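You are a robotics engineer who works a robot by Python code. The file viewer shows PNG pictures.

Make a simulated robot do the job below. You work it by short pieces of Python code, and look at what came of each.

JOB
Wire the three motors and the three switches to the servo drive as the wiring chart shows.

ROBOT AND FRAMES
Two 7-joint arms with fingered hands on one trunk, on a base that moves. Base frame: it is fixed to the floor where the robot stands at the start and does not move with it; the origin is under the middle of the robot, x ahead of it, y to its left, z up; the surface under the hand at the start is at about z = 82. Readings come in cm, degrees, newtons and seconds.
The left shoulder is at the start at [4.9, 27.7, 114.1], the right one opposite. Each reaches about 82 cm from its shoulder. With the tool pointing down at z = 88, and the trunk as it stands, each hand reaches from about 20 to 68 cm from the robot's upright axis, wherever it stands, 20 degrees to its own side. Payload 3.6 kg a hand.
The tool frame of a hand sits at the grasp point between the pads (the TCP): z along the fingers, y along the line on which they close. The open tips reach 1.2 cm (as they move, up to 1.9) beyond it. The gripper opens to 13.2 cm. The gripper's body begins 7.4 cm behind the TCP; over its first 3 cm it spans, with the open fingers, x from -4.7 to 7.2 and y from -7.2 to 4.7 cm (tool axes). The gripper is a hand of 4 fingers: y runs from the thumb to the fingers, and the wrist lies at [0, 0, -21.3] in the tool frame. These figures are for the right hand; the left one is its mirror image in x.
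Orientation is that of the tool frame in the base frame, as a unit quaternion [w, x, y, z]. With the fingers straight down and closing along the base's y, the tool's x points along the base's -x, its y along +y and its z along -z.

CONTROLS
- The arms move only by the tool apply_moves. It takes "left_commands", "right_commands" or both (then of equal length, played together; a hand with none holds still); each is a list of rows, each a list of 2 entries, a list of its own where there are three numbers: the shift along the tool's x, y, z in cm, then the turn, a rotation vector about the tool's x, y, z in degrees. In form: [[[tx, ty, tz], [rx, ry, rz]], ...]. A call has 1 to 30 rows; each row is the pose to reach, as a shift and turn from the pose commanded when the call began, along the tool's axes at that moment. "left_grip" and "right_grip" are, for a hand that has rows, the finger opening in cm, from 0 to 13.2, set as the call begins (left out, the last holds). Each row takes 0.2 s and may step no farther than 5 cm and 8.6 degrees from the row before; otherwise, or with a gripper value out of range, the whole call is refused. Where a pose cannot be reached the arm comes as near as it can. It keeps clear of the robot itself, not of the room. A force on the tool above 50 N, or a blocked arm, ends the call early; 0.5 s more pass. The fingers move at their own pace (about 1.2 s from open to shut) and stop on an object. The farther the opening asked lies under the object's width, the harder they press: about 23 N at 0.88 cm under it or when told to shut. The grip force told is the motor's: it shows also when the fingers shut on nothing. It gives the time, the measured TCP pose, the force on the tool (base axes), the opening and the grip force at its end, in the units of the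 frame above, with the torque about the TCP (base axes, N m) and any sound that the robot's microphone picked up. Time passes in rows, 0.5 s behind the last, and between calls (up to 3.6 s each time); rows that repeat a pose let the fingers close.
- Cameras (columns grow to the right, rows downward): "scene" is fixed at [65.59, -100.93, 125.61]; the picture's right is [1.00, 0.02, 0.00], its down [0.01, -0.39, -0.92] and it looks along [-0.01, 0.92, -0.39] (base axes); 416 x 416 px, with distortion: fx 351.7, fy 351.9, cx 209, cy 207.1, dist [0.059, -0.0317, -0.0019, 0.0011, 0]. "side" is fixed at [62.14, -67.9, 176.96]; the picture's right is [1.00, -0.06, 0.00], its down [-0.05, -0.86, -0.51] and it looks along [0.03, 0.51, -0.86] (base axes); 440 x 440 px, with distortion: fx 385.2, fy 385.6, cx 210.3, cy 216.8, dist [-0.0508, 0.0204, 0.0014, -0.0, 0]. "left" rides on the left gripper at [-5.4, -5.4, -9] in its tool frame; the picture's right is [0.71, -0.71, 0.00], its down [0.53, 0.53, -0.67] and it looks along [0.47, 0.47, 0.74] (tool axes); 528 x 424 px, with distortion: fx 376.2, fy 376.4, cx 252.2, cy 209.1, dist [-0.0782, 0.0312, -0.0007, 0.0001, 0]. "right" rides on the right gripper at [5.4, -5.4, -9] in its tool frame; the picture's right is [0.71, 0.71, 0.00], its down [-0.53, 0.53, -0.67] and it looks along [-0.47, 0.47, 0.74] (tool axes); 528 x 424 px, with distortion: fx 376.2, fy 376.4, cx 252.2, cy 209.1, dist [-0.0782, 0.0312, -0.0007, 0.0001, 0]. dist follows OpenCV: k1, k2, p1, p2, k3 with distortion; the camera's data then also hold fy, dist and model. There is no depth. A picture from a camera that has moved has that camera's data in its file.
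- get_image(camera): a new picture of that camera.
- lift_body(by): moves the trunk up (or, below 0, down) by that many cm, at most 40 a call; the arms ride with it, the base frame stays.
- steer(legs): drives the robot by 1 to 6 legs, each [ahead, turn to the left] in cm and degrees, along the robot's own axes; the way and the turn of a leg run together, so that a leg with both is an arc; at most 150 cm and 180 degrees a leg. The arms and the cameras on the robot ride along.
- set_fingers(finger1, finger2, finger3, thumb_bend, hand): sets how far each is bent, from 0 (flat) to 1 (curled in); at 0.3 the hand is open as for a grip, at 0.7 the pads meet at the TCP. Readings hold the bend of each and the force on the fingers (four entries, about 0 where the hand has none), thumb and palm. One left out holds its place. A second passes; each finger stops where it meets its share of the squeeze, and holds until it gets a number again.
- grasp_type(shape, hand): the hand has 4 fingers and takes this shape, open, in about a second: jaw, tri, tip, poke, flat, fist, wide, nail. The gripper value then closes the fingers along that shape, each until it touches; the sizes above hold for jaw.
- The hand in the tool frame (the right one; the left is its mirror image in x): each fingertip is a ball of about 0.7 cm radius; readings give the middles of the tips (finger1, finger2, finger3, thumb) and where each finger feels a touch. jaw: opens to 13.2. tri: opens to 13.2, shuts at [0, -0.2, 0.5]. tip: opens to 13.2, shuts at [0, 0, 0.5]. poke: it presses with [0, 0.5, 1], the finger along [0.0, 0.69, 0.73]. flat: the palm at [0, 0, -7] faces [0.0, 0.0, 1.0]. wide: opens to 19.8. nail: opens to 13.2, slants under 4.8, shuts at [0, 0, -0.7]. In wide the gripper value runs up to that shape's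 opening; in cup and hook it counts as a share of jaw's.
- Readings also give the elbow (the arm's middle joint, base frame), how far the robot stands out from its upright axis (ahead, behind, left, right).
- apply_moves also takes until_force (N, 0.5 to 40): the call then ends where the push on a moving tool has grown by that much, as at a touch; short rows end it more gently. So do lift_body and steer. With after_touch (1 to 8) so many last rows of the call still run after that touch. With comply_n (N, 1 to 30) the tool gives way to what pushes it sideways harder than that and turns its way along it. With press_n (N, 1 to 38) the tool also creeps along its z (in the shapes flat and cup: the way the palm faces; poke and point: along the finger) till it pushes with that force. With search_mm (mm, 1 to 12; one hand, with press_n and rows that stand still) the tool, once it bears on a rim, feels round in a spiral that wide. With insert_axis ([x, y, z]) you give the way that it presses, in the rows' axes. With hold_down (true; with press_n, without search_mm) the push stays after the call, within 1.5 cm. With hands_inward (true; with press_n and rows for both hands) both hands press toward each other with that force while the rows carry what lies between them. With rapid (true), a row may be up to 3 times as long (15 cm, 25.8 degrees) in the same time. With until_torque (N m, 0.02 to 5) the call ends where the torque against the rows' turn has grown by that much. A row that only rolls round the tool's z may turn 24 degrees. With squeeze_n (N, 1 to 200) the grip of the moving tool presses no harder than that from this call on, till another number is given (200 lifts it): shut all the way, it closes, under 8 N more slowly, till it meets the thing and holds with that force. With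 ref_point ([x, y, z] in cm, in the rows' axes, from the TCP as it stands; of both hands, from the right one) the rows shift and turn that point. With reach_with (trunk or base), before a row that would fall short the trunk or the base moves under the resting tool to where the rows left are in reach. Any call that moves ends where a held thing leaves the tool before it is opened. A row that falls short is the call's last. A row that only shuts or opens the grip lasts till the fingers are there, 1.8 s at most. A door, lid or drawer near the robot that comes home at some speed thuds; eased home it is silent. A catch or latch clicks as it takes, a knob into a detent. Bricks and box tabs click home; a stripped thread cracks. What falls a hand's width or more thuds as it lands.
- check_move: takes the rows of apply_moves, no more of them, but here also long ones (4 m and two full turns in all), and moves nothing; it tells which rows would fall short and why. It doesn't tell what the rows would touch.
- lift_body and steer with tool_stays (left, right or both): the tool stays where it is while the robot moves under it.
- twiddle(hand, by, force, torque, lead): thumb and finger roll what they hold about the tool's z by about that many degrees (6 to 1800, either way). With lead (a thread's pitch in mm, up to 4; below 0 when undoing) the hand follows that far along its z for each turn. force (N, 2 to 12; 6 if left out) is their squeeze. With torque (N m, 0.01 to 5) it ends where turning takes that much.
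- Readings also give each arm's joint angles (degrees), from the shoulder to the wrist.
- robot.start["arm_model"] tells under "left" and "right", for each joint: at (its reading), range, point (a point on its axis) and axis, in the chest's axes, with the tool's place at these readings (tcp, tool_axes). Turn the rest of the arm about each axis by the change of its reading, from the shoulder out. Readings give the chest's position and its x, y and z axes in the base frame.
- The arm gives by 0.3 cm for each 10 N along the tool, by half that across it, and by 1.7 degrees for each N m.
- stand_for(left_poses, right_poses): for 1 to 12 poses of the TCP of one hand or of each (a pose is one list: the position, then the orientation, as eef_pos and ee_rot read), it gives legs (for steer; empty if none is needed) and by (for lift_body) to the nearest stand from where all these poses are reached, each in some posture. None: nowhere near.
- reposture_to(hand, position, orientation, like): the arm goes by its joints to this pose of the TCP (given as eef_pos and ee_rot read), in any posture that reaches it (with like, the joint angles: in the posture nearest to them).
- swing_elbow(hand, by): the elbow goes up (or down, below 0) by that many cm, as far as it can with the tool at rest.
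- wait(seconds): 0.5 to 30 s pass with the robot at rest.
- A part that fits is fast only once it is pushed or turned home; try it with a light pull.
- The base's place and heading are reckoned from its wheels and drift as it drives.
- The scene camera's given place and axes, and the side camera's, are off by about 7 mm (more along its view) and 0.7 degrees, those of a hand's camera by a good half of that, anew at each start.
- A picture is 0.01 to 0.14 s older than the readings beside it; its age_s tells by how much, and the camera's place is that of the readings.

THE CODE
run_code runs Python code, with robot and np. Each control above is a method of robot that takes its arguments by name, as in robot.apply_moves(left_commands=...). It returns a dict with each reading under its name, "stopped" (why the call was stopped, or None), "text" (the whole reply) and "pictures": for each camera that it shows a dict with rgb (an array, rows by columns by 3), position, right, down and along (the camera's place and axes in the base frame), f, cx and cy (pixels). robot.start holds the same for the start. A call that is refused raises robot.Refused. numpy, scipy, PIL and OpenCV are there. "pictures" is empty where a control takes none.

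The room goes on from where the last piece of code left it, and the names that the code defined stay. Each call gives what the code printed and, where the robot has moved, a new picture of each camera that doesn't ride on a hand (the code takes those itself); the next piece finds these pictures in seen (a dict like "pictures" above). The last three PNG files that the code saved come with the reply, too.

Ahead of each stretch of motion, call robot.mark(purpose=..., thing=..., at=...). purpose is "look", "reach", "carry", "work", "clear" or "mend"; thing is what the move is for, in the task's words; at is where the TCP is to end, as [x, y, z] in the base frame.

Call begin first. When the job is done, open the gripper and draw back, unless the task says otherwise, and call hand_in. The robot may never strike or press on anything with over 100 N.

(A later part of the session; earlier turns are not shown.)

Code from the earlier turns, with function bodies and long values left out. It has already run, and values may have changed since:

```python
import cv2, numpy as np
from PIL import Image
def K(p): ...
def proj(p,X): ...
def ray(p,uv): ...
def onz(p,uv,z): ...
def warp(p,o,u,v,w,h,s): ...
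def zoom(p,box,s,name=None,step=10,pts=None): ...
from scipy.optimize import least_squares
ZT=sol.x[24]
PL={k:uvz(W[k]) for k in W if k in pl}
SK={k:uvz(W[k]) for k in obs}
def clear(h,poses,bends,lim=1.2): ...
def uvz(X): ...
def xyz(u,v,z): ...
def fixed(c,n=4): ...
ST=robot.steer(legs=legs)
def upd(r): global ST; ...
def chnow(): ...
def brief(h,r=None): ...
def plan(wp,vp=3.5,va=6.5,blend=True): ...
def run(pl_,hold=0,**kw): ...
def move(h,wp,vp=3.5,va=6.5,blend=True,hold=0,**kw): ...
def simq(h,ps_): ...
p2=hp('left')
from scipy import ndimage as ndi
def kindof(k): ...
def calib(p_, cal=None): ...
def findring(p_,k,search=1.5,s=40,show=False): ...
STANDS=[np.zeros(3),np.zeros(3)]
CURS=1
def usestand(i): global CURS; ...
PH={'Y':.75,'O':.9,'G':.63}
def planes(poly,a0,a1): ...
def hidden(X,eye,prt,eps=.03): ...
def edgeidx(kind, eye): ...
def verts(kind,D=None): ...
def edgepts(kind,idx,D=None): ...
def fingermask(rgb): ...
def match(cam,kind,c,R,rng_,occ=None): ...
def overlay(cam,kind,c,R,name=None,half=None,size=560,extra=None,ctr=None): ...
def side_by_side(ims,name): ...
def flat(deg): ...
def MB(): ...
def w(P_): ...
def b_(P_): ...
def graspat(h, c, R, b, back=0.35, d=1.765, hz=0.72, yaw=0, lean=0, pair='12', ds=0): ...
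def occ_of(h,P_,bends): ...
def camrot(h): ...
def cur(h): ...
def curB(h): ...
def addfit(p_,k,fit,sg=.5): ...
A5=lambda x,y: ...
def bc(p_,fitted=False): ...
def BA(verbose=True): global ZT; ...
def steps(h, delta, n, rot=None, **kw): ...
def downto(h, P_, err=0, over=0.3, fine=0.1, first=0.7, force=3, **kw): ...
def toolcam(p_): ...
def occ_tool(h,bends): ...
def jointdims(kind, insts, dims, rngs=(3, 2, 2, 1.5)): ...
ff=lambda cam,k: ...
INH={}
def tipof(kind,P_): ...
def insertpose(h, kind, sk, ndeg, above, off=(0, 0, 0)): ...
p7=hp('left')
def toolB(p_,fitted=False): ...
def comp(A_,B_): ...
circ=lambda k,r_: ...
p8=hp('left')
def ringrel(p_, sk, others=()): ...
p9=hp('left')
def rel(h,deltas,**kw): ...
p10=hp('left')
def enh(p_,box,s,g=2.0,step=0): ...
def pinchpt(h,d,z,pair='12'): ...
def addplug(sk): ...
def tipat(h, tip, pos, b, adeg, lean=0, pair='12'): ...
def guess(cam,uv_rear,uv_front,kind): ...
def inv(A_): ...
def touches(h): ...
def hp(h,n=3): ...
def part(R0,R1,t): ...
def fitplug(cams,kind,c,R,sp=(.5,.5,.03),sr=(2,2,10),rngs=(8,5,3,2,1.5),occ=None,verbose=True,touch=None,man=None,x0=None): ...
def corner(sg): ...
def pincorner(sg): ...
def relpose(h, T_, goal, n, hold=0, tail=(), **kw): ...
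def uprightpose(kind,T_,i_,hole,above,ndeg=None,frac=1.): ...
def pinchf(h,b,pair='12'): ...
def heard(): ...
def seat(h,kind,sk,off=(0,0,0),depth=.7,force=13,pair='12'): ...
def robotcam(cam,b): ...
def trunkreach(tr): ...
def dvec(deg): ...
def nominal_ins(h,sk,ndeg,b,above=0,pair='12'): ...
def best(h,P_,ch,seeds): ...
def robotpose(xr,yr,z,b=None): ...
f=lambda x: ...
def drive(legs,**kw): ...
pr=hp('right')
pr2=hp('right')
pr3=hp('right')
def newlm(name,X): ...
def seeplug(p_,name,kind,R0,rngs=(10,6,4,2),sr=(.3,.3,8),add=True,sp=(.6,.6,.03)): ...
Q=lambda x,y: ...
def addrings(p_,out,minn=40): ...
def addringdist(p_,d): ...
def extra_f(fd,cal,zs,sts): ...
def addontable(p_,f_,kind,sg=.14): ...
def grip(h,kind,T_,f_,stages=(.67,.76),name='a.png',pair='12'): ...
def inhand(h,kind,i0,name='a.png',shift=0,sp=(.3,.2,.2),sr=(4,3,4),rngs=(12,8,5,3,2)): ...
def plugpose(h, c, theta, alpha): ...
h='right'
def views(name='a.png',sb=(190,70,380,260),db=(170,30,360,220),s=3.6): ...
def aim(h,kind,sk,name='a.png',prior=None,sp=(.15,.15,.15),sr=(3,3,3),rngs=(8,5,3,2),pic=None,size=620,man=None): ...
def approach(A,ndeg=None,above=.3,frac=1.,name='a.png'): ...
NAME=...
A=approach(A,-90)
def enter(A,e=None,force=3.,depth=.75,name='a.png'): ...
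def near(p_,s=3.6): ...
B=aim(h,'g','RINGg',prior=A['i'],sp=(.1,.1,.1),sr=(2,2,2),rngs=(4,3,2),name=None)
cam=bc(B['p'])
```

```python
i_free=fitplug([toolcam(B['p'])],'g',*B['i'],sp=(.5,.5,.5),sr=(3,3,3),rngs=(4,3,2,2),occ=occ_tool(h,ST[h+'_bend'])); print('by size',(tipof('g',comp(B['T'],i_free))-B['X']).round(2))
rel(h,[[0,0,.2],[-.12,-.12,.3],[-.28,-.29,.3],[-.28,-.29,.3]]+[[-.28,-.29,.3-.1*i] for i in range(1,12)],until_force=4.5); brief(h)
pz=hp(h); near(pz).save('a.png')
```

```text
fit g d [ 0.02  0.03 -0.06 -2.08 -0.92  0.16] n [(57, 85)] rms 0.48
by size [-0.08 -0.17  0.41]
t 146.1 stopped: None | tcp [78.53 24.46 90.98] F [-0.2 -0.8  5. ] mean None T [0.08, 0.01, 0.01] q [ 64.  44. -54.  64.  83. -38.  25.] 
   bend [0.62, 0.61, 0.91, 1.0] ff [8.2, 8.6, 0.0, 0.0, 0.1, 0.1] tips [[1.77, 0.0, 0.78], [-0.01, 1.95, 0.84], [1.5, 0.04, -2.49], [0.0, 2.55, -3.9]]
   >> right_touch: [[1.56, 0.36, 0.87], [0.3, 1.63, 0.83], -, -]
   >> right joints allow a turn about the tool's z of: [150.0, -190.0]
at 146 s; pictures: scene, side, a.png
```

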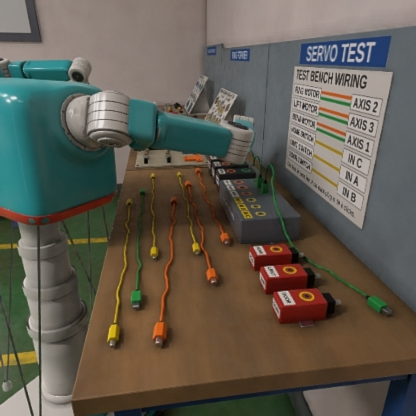

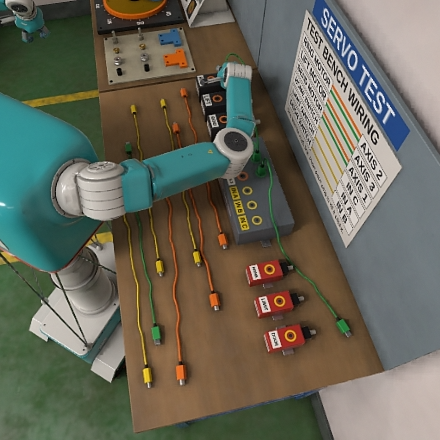

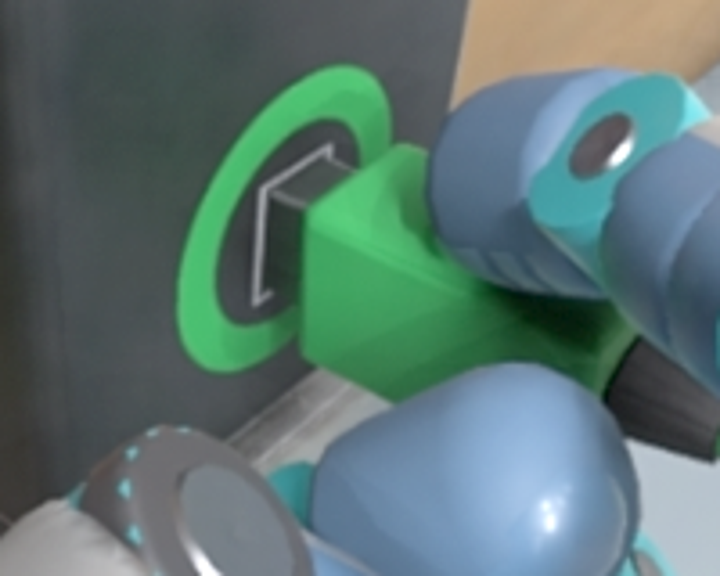

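```python
RR={'g':(1.1,1.6),'o':(1.07,1.47),'y':(.9,1.3)}
def lincol(rgb,kind):
    f=rgb.astype(np.float32); r_,g,b=f[...,0],f[...,1],f[...,2]
    return g-(r_+b)/2 if kind=='g' else r_-b if kind=='o' else g-b
def ring3(cam,kind,X0,free=False):
    # centre of a level ring in 3D from its two edges; cam in bench terms
    m=ndi.gaussian_filter(lincol(cam['rgb'],kind),.5); X=np.array(X0,float); ri,ro=RR[kind]; ang=np.radians(np.arange(0,360,4)); dv=np.c_[np.cos(ang),np.sin(ang),0*ang]
    for it in range(3):
        E=[]
        rad=np.arange(ri-.33,ro+.33,.01); uv=proj(cam,(X+dv[:,None]*rad[None,:,None]).reshape(-1,3)); pr_=ndi.map_coordinates(m,[uv[:,1],uv[:,0]],order=1,mode='constant').reshape(len(ang),-1); uv=uv.reshape(len(ang),-1,2)
        mid=np.abs(rad-(ri+ro)/2)<.1; pk=pr_[:,mid].mean(1); ref=np.percentile(pk,70); bg=np.percentile(np.r_[pr_[:,0],pr_[:,-1]],35); im=np.argmin(np.abs(rad-(ri+ro)/2))
        for a in range(len(ang)):
            p_=pr_[a]
            if pk[a]-bg<.6*(ref-bg) or max(abs(p_[:4].mean()-bg),abs(p_[-4:].mean()-bg))>.22*(ref-bg): continue
            th0=(pk[a]+p_[:4].mean())/2; th1=(pk[a]+p_[-4:].mean())/2; lo=im; hi=im
            while lo>0 and p_[lo]>th0: lo-=1
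            while hi<len(p_)-1 and p_[hi]>th1: hi+=1
            if lo==im or hi==im or lo==0 or hi==len(p_)-1: continue
            E.append((uv[a,lo]+(uv[a,lo+1]-uv[a,lo])*(th0-p_[lo])/(p_[lo+1]-p_[lo]),uv[a,hi]+(uv[a,hi-1]-uv[a,hi])*(th1-p_[hi])/(p_[hi-1]-p_[hi])))
        if len(E)<15: return None
        E=np.array(E); d0=ray(cam,E[:,0]); d1=ray(cam,E[:,1])
        def f(x):
            t=lambda d:cam['position']+d*((x[2]-cam['position'][2])/d[:,2])[:,None]
            r0=np.linalg.norm(t(d0)[:,:2]-x[:2],axis=1); r1=np.linalg.norm(t(d1)[:,:2]-x[:2],axis=1)
            return np.r_[r0-ri+x[3],r1-ro-x[3],(x[2]-X0[2])*.02]
        so=least_squares(f,np.r_[X,0],loss='soft_l1',f_scale=.015); X=so.x[:3]
    sd=np.sqrt(np.linalg.inv(so.jac.T@so.jac)[2,2])*.02
    return dict(X=X,n=len(E),grow=so.x[3],rms=np.sqrt(np.mean(so.fun**2)),sd=sd)
def r3(p_,k):
    cam=bc(p_); o_=ring3(cam,kindof(k),SK[k]+[0,0,0]) ; 
    usestand(p_['stand']); d=findring(calib(p_),k,.8); usestand(len(STANDS)-1)
    X0=uvz(d['X']) if p_['stand']==CURS else onz(cam,d['uv'],SK[k][2])[0]
    o_=ring3(cam,kindof(k),X0)
    if o_: print(p_['hand'],k,(o_['X']-SK[k]).round(2),'n',o_['n'],'grow %.3f rms %.3f sd %.2f'%(o_['grow'],o_['rms'],o_['sd']),'| plane',(X0-SK[k]).round(2))
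    return o_
for p_,k in [(p7,'A2g'),(p7,'A3g'),(p8,'A3g'),(p9,'A3g'),(p10,'A3g'),(p2,'BENDg'),(p2,'BENDo'),(pr,'A1g'),(pr,'A1o'),(pr,'BENDg'),(pr2,'A1g'),(pr2,'BENDg'),(pr2,'BENDo'),(pr3,'HOME'),(A['p'],'RINGg'),(B['p'],'RINGg'),(pz,'RINGg')]: r3(p_,k)
o_=r3(pz,'RINGg'); iz=fitplug([toolcam(pz)],'g',*B['i'],sp=(.1,.1,.1),sr=(2,2,2),rngs=(3,2),occ=occ_tool(h,ST[h+'_bend'])); print('tip-hole now',(tipof('g',comp(toolB(pz),iz))-o_['X']).round(2))
```

```text
left A2g [ 0.03 -0.04  0.04] n 90 grow -0.004 rms 0.003 sd 0.01 | plane [ 0.06 -0.06  0.  ]
left A3g [ 0.02 -0.03  0.05] n 82 grow -0.003 rms 0.007 sd 0.01 | plane [ 0.06 -0.07  0.  ]
left A3g [ 0.03 -0.02  0.04] n 81 grow -0.003 rms 0.006 sd 0.01 | plane [ 0.06 -0.06  0.  ]
left A3g [-0.06 -0.08  0.18] n 69 grow -0.006 rms 0.020 sd 0.01 | plane [ 0.09 -0.26  0.  ]
left A3g [-0.14  0.04  0.1 ] n 58 grow -0.006 rms 0.008 sd 0.02 | plane [-0.06 -0.07  0.  ]
left BENDg [ 0.05  0.06 -0.05] n 90 grow 0.056 rms 0.017 sd 0.04 | plane [0. 0. 0.]
left BENDo [ 0.09  0.14 -0.12] n 90 grow 0.080 rms 0.011 sd 0.03 | plane [0.   0.01 0.  ]
right A1g [-0.04 -0.05  0.05] n 90 grow 0.010 rms 0.006 sd 0.03 | plane [-0.02 -0.02  0.  ]
right A1o [-0.01 -0.03  0.02] n 90 grow 0.047 rms 0.004 sd 0.04 | plane [-0.01 -0.02  0.  ]
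right BENDg [ 0.05  0.13 -0.18] n 90 grow 0.049 rms 0.010 sd 0.04 | plane [-0.03 -0.03  0.  ]
right A1g [-0.1   0.06  0.2 ] n 90 grow 0.004 rms 0.050 sd 0.04 | plane [0.01 0.12 0.  ]
right BENDg [-0.03  0.11  0.11] n 90 grow 0.035 rms 0.007 sd 0.04 | plane [0.03 0.19 0.  ]
right BENDo [-0.02  0.14  0.06] n 90 grow 0.073 rms 0.006 sd 0.04 | plane [0.01 0.19 0.  ]
right HOME [-0.07 -0.    0.12] n 90 grow 0.016 rms 0.004 sd 0.04 | plane [-0.02 -0.02  0.  ]
right RINGg [0.04 0.06 0.22] n 72 grow 0.003 rms 0.013 sd 0.01 | plane [0.27 0.31 0.  ]
right RINGg [0.04 0.06 0.23] n 72 grow 0.003 rms 0.016 sd 0.01 | plane [0.28 0.33 0.  ]
right RINGg [0.08 0.15 0.2 ] n 62 grow 0.003 rms 0.005 sd 0.01 | plane [0.33 0.41 0.  ]
right RINGg [0.08 0.15 0.2 ] n 62 grow 0.003 rms 0.005 sd 0.01 | plane [0.33 0.41 0.  ]
  fit g d [-0.03  0.02 -0.03 -0.57  0.07  0.13] n [(41, 85)] rms 0.53
tip-hole now [-0.18 -0.11 -0.44]
at 146 s; pictures: none, as the robot has not moved
```

```python
import inspect, types
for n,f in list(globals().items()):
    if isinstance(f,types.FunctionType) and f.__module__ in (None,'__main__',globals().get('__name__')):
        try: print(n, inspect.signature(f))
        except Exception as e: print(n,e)
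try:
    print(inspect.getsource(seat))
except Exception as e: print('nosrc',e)
print(brief('right')); print(brief('left'))
```

```text
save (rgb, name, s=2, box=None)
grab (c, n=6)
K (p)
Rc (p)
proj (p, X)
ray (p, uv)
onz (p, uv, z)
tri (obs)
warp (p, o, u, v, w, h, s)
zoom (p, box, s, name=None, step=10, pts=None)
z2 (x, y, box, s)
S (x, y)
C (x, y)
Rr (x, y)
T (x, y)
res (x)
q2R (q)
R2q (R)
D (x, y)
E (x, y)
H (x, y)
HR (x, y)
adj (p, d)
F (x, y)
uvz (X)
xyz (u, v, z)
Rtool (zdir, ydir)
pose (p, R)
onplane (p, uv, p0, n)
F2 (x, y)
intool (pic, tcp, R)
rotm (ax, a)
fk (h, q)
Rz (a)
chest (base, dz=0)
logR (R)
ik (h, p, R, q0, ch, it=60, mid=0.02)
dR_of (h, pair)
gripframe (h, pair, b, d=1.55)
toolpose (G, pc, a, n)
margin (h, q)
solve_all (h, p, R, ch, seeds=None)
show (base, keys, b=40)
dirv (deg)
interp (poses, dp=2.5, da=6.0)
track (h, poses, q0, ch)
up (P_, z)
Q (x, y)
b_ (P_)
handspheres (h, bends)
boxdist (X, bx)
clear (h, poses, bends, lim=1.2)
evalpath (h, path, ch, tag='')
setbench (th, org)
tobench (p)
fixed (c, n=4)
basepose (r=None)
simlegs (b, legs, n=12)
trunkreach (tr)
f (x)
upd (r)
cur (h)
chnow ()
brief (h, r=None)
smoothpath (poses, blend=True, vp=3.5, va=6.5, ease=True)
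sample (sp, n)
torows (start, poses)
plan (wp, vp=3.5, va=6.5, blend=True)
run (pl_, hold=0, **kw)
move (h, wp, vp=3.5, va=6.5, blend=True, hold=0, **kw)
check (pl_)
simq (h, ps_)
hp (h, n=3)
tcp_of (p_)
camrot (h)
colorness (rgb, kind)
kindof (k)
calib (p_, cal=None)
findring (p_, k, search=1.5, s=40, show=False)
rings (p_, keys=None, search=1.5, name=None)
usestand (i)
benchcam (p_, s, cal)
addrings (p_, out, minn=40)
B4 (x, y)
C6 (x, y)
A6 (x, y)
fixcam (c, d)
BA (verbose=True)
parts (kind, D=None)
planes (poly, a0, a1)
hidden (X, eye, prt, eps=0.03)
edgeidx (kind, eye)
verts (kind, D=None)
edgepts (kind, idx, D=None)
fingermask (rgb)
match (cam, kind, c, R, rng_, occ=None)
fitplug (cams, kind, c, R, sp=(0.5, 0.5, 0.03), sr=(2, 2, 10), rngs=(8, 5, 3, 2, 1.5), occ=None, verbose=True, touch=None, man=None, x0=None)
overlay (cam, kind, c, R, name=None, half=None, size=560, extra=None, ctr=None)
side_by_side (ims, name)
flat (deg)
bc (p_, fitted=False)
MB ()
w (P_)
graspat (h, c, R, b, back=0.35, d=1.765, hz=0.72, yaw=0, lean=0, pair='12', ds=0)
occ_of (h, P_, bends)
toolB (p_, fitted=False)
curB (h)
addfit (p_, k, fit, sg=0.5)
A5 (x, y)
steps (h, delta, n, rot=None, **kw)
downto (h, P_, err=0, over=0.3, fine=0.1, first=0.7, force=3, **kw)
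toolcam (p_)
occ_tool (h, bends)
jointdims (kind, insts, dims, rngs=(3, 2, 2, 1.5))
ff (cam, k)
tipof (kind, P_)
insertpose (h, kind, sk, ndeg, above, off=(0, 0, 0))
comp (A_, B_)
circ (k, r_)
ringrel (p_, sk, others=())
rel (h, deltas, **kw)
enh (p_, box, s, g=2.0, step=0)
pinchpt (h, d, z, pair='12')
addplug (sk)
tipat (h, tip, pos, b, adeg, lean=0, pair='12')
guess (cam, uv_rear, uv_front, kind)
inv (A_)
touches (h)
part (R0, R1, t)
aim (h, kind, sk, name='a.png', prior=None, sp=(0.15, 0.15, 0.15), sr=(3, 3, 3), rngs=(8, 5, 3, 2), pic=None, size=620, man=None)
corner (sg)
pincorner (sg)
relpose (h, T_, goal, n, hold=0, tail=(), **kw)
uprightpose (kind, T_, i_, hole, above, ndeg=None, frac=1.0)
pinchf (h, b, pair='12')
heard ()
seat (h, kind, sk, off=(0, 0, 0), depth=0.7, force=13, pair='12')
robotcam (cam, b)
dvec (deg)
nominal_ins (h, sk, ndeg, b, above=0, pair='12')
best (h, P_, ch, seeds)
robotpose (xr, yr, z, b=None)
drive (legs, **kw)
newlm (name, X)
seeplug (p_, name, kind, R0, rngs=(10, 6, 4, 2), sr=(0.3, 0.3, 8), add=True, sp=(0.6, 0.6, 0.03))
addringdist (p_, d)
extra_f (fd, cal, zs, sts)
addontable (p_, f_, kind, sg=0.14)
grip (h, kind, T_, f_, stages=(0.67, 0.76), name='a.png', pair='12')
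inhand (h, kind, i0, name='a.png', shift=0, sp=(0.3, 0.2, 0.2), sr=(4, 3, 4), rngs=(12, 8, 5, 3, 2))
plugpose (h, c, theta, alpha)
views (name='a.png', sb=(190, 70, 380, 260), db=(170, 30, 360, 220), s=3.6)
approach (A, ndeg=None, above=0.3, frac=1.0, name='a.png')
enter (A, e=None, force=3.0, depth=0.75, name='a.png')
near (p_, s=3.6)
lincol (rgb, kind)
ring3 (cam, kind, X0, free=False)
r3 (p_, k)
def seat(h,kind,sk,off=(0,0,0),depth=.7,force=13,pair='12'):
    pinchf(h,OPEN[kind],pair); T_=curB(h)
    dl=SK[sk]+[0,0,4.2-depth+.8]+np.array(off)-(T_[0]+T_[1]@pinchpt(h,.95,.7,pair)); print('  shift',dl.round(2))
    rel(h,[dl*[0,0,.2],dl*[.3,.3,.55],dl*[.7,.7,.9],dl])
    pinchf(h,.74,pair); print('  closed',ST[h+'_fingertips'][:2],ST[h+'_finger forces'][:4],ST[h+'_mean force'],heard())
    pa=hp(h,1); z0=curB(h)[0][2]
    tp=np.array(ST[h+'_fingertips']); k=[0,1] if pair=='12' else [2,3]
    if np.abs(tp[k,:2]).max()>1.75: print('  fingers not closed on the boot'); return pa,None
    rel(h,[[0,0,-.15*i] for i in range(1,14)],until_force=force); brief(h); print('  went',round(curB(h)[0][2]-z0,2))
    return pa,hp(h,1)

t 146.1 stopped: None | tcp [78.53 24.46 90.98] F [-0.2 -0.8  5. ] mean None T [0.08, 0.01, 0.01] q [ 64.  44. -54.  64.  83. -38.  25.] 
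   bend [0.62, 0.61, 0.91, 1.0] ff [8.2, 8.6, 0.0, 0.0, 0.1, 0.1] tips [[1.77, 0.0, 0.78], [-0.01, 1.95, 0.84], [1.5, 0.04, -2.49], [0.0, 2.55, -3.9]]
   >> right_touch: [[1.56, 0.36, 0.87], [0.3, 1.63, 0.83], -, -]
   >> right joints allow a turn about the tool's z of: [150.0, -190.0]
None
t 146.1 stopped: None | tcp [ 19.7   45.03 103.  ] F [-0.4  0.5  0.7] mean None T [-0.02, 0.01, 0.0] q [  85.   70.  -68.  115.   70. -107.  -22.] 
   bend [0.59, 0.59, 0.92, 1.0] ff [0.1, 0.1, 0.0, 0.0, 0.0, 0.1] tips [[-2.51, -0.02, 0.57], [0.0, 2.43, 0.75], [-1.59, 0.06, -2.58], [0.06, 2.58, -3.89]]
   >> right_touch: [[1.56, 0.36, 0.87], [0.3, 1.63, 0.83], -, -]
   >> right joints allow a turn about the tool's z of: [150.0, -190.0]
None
at 146 s; pictures: none, as the robot has not moved
```

```python
robot.mark(purpose='work',thing='green plug into RING motor',at=list(map(float,xyz(*(curB('right')[0]+[0,0,1.5])))))
pa,pb=seat('right','g','RINGg',off=(0.05,0.1,0.3))
side_by_side([near(pa,2.6)]+([near(pb,2.6)] if pb is not None else []),'a.png')
print(heard())
```

```text
shift [0.29 0.57 2.31]
  closed [[1.17, -0.02, 0.57], [0.01, 1.28, 0.59]] [6.4, 4.6, 0.0, 0.0] [-0.33, 0.04, 0.28] []
t 153.1 stopped: stopped in row 13 (right hand): the force on the tool changed by as much as was asked; the commanded pose now lies on the row's line, as far along as the tool got | tcp [78.76 25.11 92.46] F [-3.1  0.9  5.5] mean None T [0.06, 0.07, 0.05] q [ 66.  43. -52.  61.  84. -40.  23.] 
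   bend [0.67, 0.67, 0.91, 1.0] ff [8.5, 4.1, 0.0, 0.0, 0.0, 0.1] tips [[1.19, -0.04, 0.51], [-0.06, 1.21, 0.55], [1.38, -0.05, -2.46], [-0.03, 2.53, -3.96]]
   >> right_touch: [[1.0, -0.13, 0.96], [0.36, 0.91, 0.57], -, -]
   >> right joints allow a turn about the tool's z of: [150.0, -190.0]
   >> heard: snap
   >> stopped in row 13 (right hand): the force on the tool changed by as much as was asked; the commanded pose now lies on the row's line, as far along as the tool got
  went -0.58
['heard: snap']
at 153 s; pictures: scene, side, a.png
```

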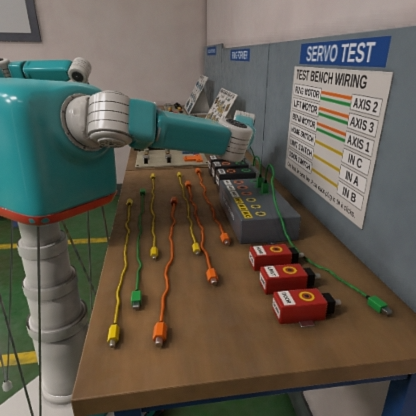

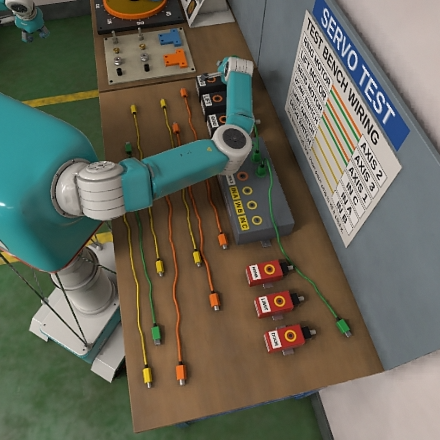

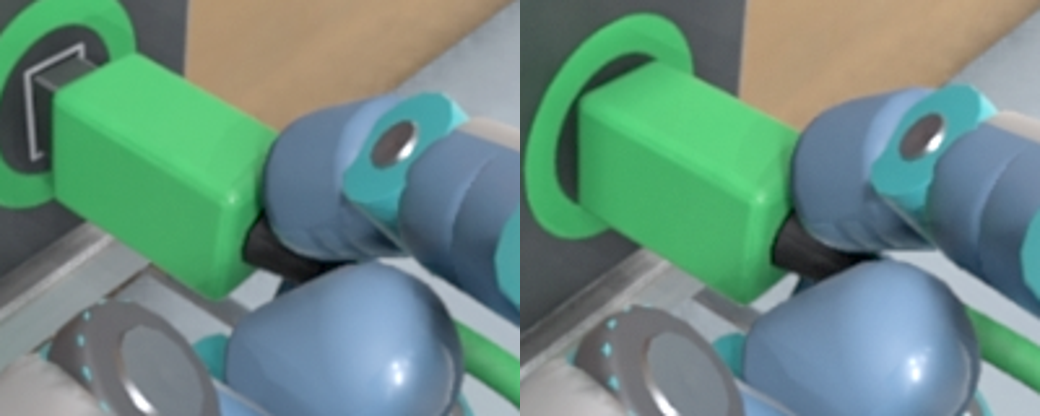

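```python
addplug('RINGg')
views('a.png',sb=(200,90,320,230),db=(190,40,310,190),s=4.5)
enh(pb,(0,0,528,424),1.8,g=1.6).save('b.png')
print(curB('right')); print(ST['right_elbow'] if 'right_elbow' in ST else [k for k in ST])
```

```text
Traceback (most recent call last):
  File "code95", line 3, in <module>
    views('a.png',sb=(200,90,320,230),db=(190,40,310,190),s=4.5)
    ~~~~~^^^^^^^^^^^^^^^^^^^^^^^^^^^^^^^^^^^^^^^^^^^^^^^^^^^^^^^
  File "code81", line 6, in views
    side_by_side([zoom(fixed('scene',3),sb,s,step=0),zoom(fixed('side',3),db,s,step=0)],name)
    ~~~~~~~~~~~~^^^^^^^^^^^^^^^^^^^^^^^^^^^^^^^^^^^^^^^^^^^^^^^^^^^^^^^^^^^^^^^^^^^^^^^^^^^^^
  File "code22", line 97, in side_by_side
    def side_by_side(ims,name): Image.fromarray(np.concatenate([np.array(i) for i in ims],1)).save(name)
                                                ~~~~~~~~~~~~~~^^^^^^^^^^^^^^^^^^^^^^^^^^^^^^
ValueError: all the input array dimensions except for the concatenation axis must match exactly, but along dimension 0, the array at index 0 has size 630 and the array at index 1 has size 675
at 153 s; pictures: none, as the robot has not moved
```

```python
def side_by_side(ims,name):
    H_=max(i.height for i in ims); o=Image.new('RGB',(sum(i.width for i in ims),H_)); x=0
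    for i in ims: o.paste(i,(x,0)); x+=i.width
    o.save(name)
views('a.png',sb=(200,90,320,230),db=(190,40,310,190),s=4.5)
enh(pb,(0,0,528,424),1.8,g=1.6).save('b.png')
print(curB('right')); print([k for k in ST])
```

```text
(array([78.74257125, 25.14059194, 92.5747359 ]), array([[-0.75431286,  0.6528819 ,  0.0689734 ],
       [ 0.44218515,  0.42758792,  0.78844205],
       [ 0.48526735,  0.62523099, -0.61122975]]))
['stopped', 'text', 't', 'left_eef_pos', 'left_ee_rot', 'left_contact_force', 'left_torque', 'left_width', 'left_finger_force', 'left_shape', 'left_bend', 'left_finger forces', 'left_fingertips', 'left_joint angles', 'left_elbow', 'right_eef_pos', 'right_ee_rot', 'right_contact_force', 'right_torque', 'right_width', 'right_finger_force', 'right_shape', 'right_bend', 'right_finger forces', 'right_fingertips', 'right_touch', 'right_joint angles', 'right_elbow', "right joints allow a turn about the tool's z of", 'trunk travel left (down, up)', 'robot x, y, heading', 'stands out', 'chest position', 'chest axes', 'heard', 'stopped in row 13 (right hand)', 'pictures']
at 153 s; pictures: a.png, b.png
```

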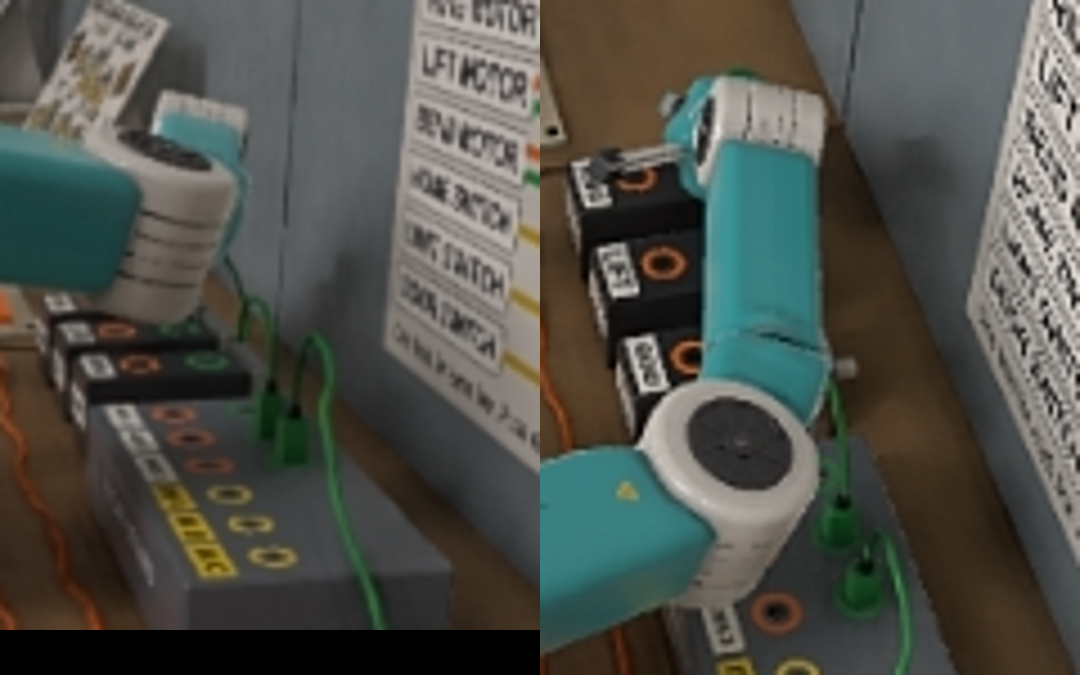

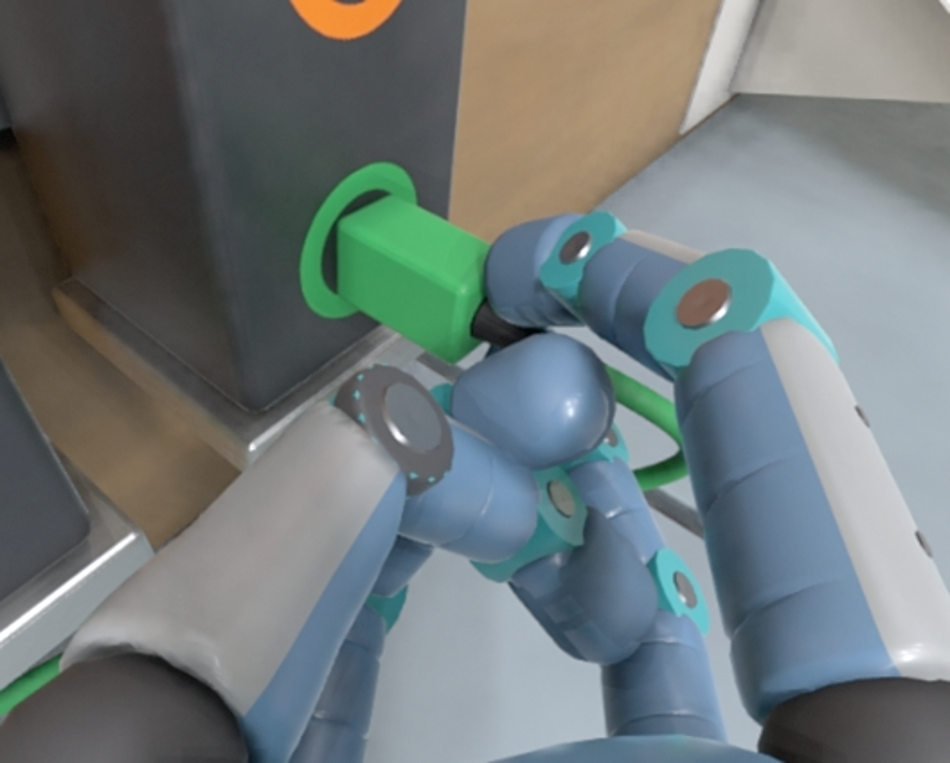

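```python
sd=fixed('side',6); sc=fixed('scene',6)
side_by_side([zoom(sd,(320,305,365,350),11,step=5),zoom(sc,(355,283,400,328),11,step=5)],'a.png')
print(sd['position'],sc['position'])
```

```text
[ 50.39773857 -76.74387219 176.81169153] [  47.68016073 -109.24477293  125.58392936]
at 153 s; pictures: a.png
```

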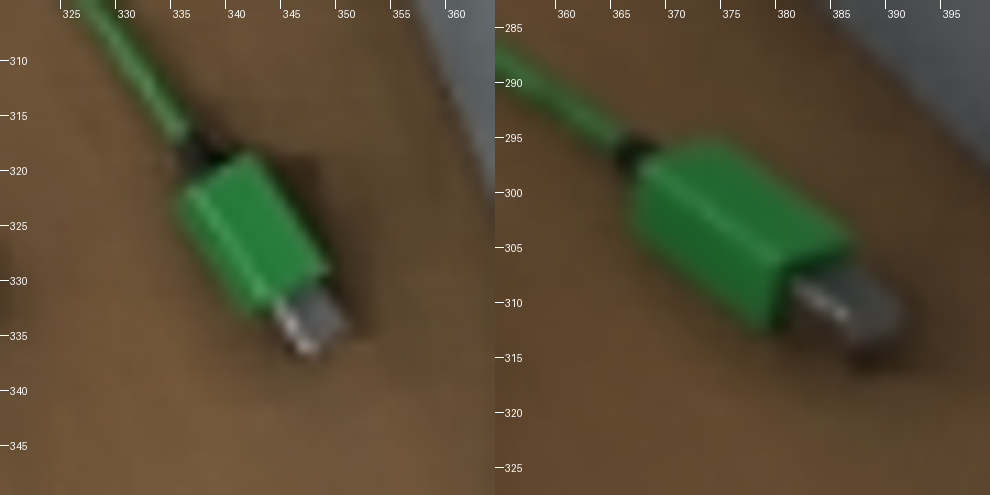

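```python
c0,R0=guess(sd,(338.5,320.5),(345.5,331),'g'); print(c0,np.degrees(np.arctan2(R0[1,0],R0[0,0])))
f2=fitplug([sd,sc],'g',c0,R0,sp=(.6,.6,.03),sr=(.3,.3,8),rngs=(3,2,1.5))
print(f2[0].round(2),np.degrees(np.arctan2(f2[1][1,0],f2[1][0,0])))
side_by_side([overlay(sd,'g',*f2,size=450),overlay(sc,'g',*f2,size=450)],'a.png')
PL['G2Rc']=f2[0].copy()
T0=curB('right'); print(PH, ZT)
OB=[.59,.59,.91,1.]
for b,yaw,lean in [(47,0,0),(47,-10,0),(47,0,10),(47,0,-10)]:
    G_=graspat('right',*f2,b,back=.4,yaw=yaw,lean=lean,hz=.76)
    print(b,yaw,lean,G_[0].round(1),G_[1][:,2].round(2),clear('right',[w(G_)],OB))
    print('   ',[(q.round(0),e.round(0)) for q,e in best('right',G_,chnow(),[np.array([80,55,-98,50,78,-95,0.]),np.array(ST['right_joint angles'])])])
```

```text
[ 86.99422429 -60.17937942  82.7193623 ] -75.71627779105354
  fit g d [ 0.09 -0.   -0.01  0.04  0.01  0.71] n [(110, 112), (89, 110)] rms 0.44
[ 87.02 -60.26  82.71] -75.00700847880026
{'Y': 0.75342, 'O': 0.9439400000000001, 'G': 0.7} 82.01936230488154
47 0 0 [ 87.1 -60.7  84.4] [ 0.18 -0.66 -0.73] {('f1tip', 'table'): -0.05, ('f2tip', 'table'): -0.05, ('f1', 'table'): 0.13, ('f2', 'table'): 0.13}
    [(array([ 40., 108., -94.,  81.,  74., -56., -10.]), array([ 63., -49., 120.])), (array([ 24., 108., -77.,  81.,  74., -57., -10.]), array([ 62., -49., 120.]))]
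47 -10 0 [ 87.  -60.8  84.4] [ 0.06 -0.68 -0.73] {('f1tip', 'table'): -0.05, ('f2tip', 'table'): -0.05, ('f1', 'table'): 0.13, ('f2', 'table'): 0.13}
    [(array([ 41., 105., -93.,  74.,  80., -63.,  -9.]), array([ 64., -48., 118.])), (array([ 26., 104., -76.,  74.,  79., -65.,  -9.]), array([ 63., -49., 118.]))]
47 0 10 [ 86.9 -60.8  84.4] [ 0.3  -0.63 -0.72] {('f1tip', 'table'): -0.38, ('f1', 'table'): -0.28, ('f2tip', 'table'): 0.29, ('f2', 'table'): 0.53}
    [(array([ 38., 112., -96.,  88.,  64., -49.,   7.]), array([ 61., -50., 121.])), (array([ 20., 112., -78.,  88.,  65., -49.,   7.]), array([ 61., -50., 121.]))]
47 0 -10 [ 87.4 -60.7  84.4] [ 0.05 -0.69 -0.72] {('f2tip', 'table'): -0.38, ('f2', 'table'): -0.28, ('f1tip', 'table'): 0.29, ('f1', 'table'): 0.53}
    [(array([ 41., 103., -93.,  73.,  80., -64., -23.]), array([ 64., -48., 118.])), (array([ 26., 103., -75.,  72.,  78., -66., -24.]), array([ 63., -49., 117.]))]
at 153 s; pictures: a.png
```

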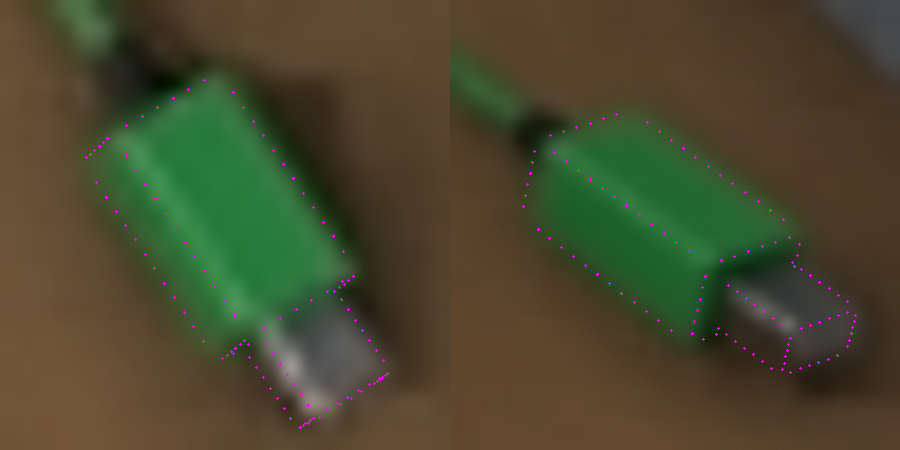

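```python
G_=graspat('right',*f2,47,back=.4,yaw=-4,hz=.76)
T0=curB('right')
wpB=[(T0[0]+[-.4,-3.5,1.2],T0[1]),(T0[0]+[-3,-9,7],T0[1]),(np.array([74,-8,106.]),part(T0[1],G_[1],.3)),(np.array([80,-42,102.]),part(T0[1],G_[1],.8)),(G_[0]+[-.5,2,9],G_[1]),(G_[0]+[0,0,3.5],G_[1])]
pl=plan({'right':[w(x) for x in wpB]},vp=4.5,va=7.5)
simq('right',pl['right']); print(clear('right',pl['right'][2:],OB,1.5))
```

```text
right rows 24 end q [ 28. 111. -77.  81.  78. -62. -12.] err 0.00 margin 20 elbow min z 106 end [ 62. -50. 121.]
{}
at 153 s; pictures: none, as the robot has not moved
```

```python
robot.mark(purpose='clear',thing='green plug in RING motor',at=list(map(float,xyz(*wpB[1][0]))))
pinchf('right',.587)
robot.mark(purpose='reach',thing='free plug of the green lead from AXIS 3',at=list(map(float,xyz(*G_[0]))))
move('right',[w(x) for x in wpB],vp=4.5,va=7.5,hold=1); brief('right')
p1=hp('right'); PL['G2Rc']=f2[0].copy()
f3=seeplug(p1,'G2Rc','g',f2[1],add=False)
side_by_side([enh(p1,(0,0,528,424),1.3,g=1.6),overlay(bc(p1),'g',*f3,size=550)],'a.png')
```

```text
t 159.7 stopped: None | tcp [ 87.17 -60.67  87.75] F [ 0.  -0.5 -0.3] mean None T [-0.01, 0.01, -0.04] q [ 27. 112. -77.  82.  79. -62. -13.] 
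   bend [0.58, 0.58, 0.92, 1.0] ff [0.0, 0.0, 0.1, 0.1, 0.0, 0.0] tips [[2.64, 0.0, 0.46], [0.07, 2.61, 0.43], [1.56, 0.04, -2.56], [0.01, 2.6, -3.84]]
   >> right joints allow a turn about the tool's z of: [180.0, -160.0]
  fit g d [-0.15  0.01 -0.    0.01  0.   -1.84] n [(23, 31)] rms 0.24
   G2Rc [ 86.99 -60.12  82.72] yaw -76.8
at 160 s; pictures: scene, side, a.png
```

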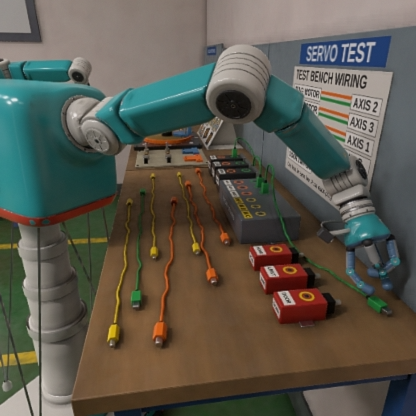

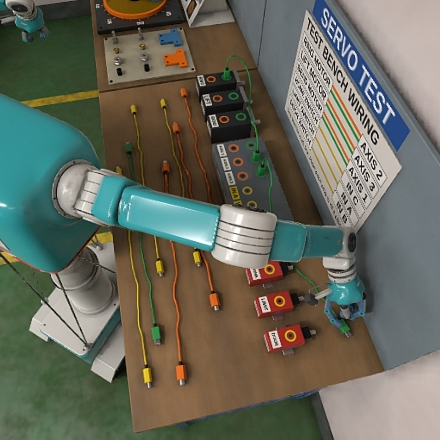

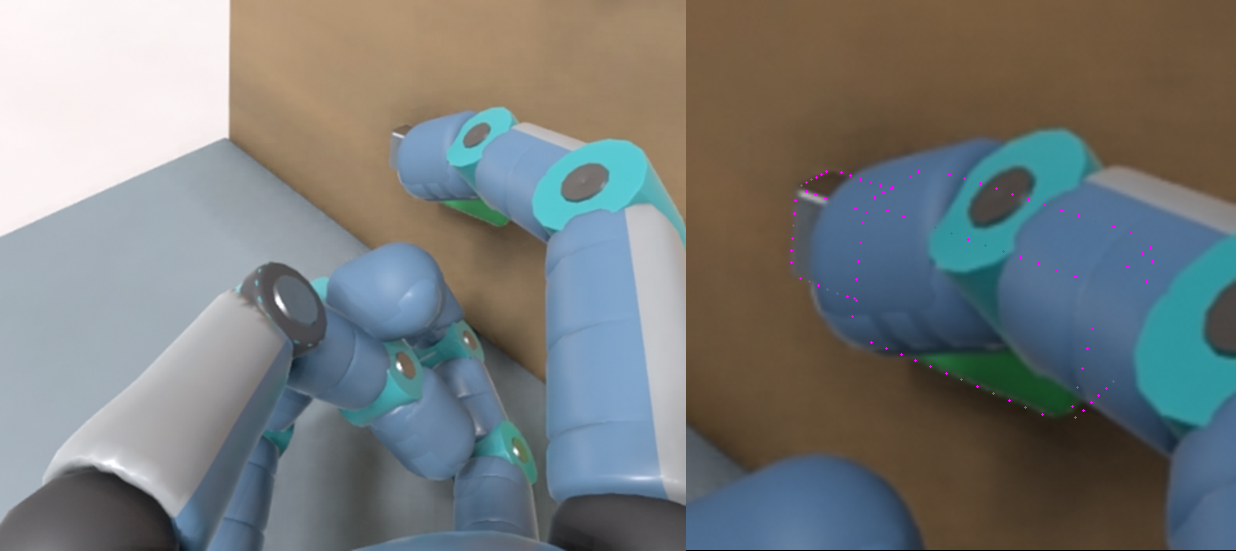

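```python
fm=((f3[0]*.7+f2[0]*.3),flat(-76))
G_=graspat('right',*fm,47,back=.4,yaw=-2,hz=.76)
downto('right',G_,force=2.5); brief('right')
p1=hp('right'); T1=toolB(p1); print(T1[0].round(2),G_[0].round(2))
PL['G2Rc']=fm[0].copy(); f3=seeplug(p1,'G2Rc','g',fm[1],add=False)
tp=np.array(ST['right_fingertips'])[:2]@T1[1].T+T1[0]; print('tips in plug frame',((tp-f3[0])@f3[1]).round(2))
overlay(bc(p1),'g',*f3,size=550,name='a.png')
```

```text
t 163.0 stopped: stopped in row 13 (right hand): the force on the tool changed by as much as was asked; the commanded pose now lies on the row's line, as far along as the tool got | tcp [ 87.15 -60.8   84.49] F [-0.5  0.1  3.4] mean None T [0.04, 0.02, 0.01] q [ 25. 108. -78.  80.  76. -60. -10.] 
   bend [0.58, 0.58, 0.92, 1.0] ff [2.1, 1.6, 0.1, 0.0, 0.0, 0.0] tips [[2.64, 0.0, 0.46], [0.07, 2.61, 0.43], [1.56, 0.04, -2.56], [0.01, 2.6, -3.84]]
   >> right_touch: [[3.11, 0.4, 0.82], [0.38, 3.1, 0.87], -, -]
   >> right joints allow a turn about the tool's z of: [180.0, -160.0]
   >> stopped in row 13 (right hand): the force on the tool changed by as much as was asked; the commanded pose now lies on the row's line, as far along as the tool got
[ 87.11 -60.89  84.47] [ 87.08 -60.64  84.42]
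  fit g d [ 0.2  -0.03  0.    0.07 -0.04  0.57] n [(62, 73)] rms 0.46
   G2Rc [ 87.01 -60.36  82.72] yaw -75.4
tips in plug frame [[-0.59 -1.85  0.13]
 [-0.46  1.81  0.14]]
at 163 s; pictures: scene, side, a.png
```

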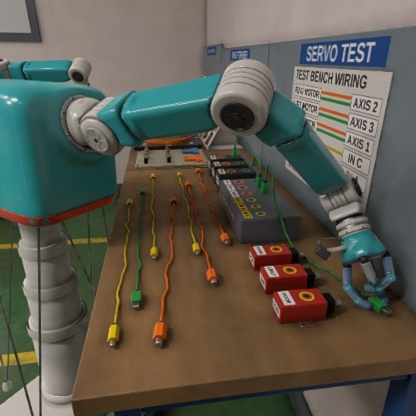

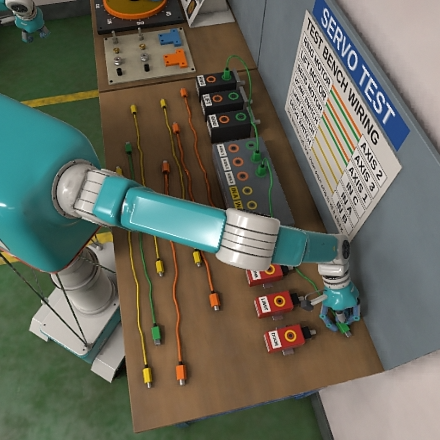

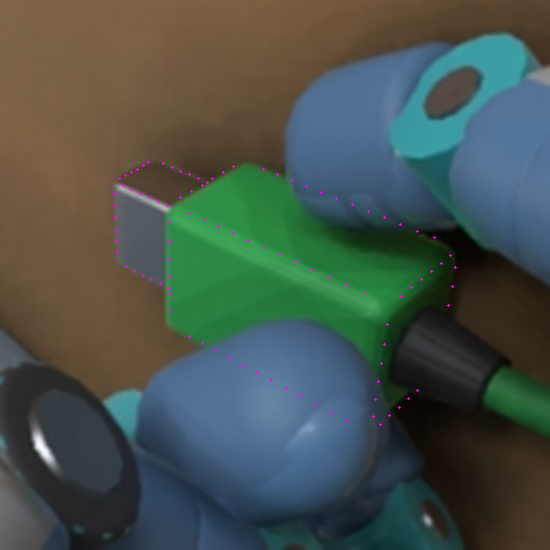

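```python
rel('right',[[0,0,.14]])
p1=hp('right',1); T1=toolB(p1)
grip('right','g',T1,(f3[0]+[0,0,.08],f3[1]))
print(INH['right'][0].round(2),INH['right'][1].round(3))
```

```text
0.67 [[1.99, 0.07, 0.81], [0.01, 1.96, 0.89]] [1.7, 1.8, 0.0, 0.0] [[1.76, 0.46, 0.77], [0.42, 1.54, 0.93], None, None]
  0.76 [[1.76, -0.03, 0.79], [0.01, 1.85, 0.77]] [7.4, 7.5, 0.0, 0.0] [[1.53, 0.35, 0.75], [0.3, 1.64, 0.77], None, None]
  fit g d [-0.12  0.12  0.21  0.52  0.13  1.11] n [(57, 79)] rms 0.47
  touch in plug frame [[-0.15, -0.9, 0.15], [-0.05, 0.88, 0.09]]
[0.91 1.01 0.91] [[-0.56  -0.677 -0.478]
 [-0.469  0.734 -0.491]
 [ 0.683 -0.051 -0.728]]
at 166 s; pictures: scene, side, a.png
```

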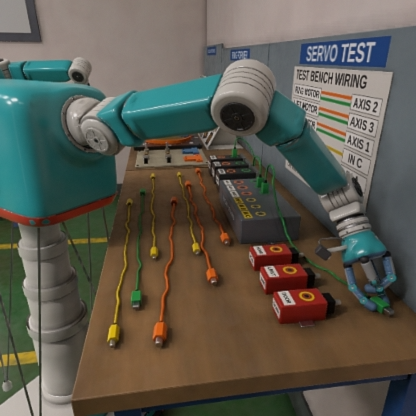

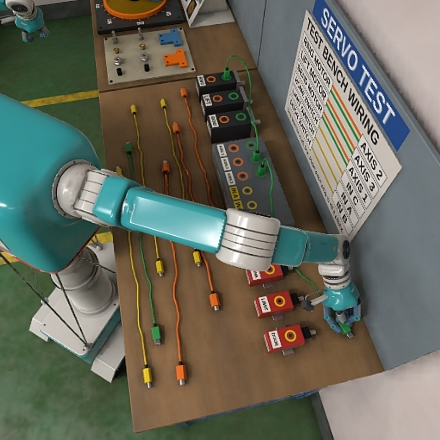

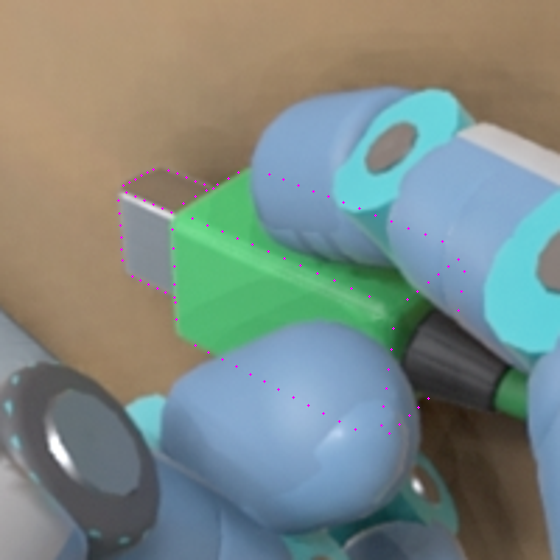

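```python
h='right'
W1=[plugpose(h,[86.5,-56,88],5,-85),plugpose(h,[85.5,-48,95],20,-100),plugpose(h,[82.5,-36,104],50,-110),plugpose(h,[78,-18,111],85,-128),plugpose(h,[79,-2,109],90,-128),plugpose(h,[81,10.5,101],90,-115),plugpose(h,[79,16.3,95.8],90,-93),insertpose(h,'g','LIFTg',-90,1.0)]
pl=plan({h:[w(x) for x in W1]},vp=3.2,va=7,blend=14); simq(h,pl[h]); print(clear(h,pl[h][3:],ST[h+'_bend'],1.5))
robot.mark(purpose='carry',thing='green lead from AXIS 3, other plug, to the LIFT motor',at=list(map(float,w(W1[-1])[0])))
run(pl,hold=1); brief(h)
A=aim(h,'g','LIFTg'); o_=r3(A['p'],'LIFTg')
views('b.png',sb=(200,90,330,240),db=(190,40,320,190),s=4)
```

```text
right rows 32 end q [ 61.  60. -55.  77. 100. -45.  23.] err 0.00 margin 14 elbow min z 108 end [ 70. -28. 108.]
{('wrist', 'wall'): 0.74}
t 173.2 stopped: None | tcp [78.41 14.97 92.17] F [-0.3 -0.1  0.5] mean None T [-0.02, -0.01, -0.03] q [ 52.  53. -35.  77.  86. -56.  24.] 
   bend [0.62, 0.61, 0.91, 1.0] ff [7.5, 7.5, 0.0, 0.1, 0.0, 0.0] tips [[1.76, -0.03, 0.79], [0.01, 1.85, 0.77], [1.54, -0.05, -2.46], [0.01, 2.6, -3.84]]
   >> right_touch: [[1.42, 0.37, 0.79], [0.31, 1.58, 0.91], -, -]
   >> right joints allow a turn about the tool's z of: [150.0, -190.0]
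  fit g d [-0.02  0.01  0.09 -0.85 -7.62  0.69] n [(48, 80)] rms 0.78
  ring LIFTg [0.08 0.16 0.  ] n 57 r 1.366 rms 0.018
  tip-hole [-0.15 -0.49  1.01] by ring size [-0.08 -0.41  0.91] axis [ 0.012 -0.13  -0.991] n [ 0.015 -0.991  0.13 ] ray [ 0.49  0.58 -0.66]
  touch in plug frame [[-0.05, -0.82, 0.07], [0.09, 0.81, -0.08]]
right LIFTg [-0.01  0.05  0.12] n 70 grow 0.004 rms 0.010 sd 0.01 | plane [0.08 0.16 0.  ]
at 173 s; pictures: scene, side, a.png, b.png
```

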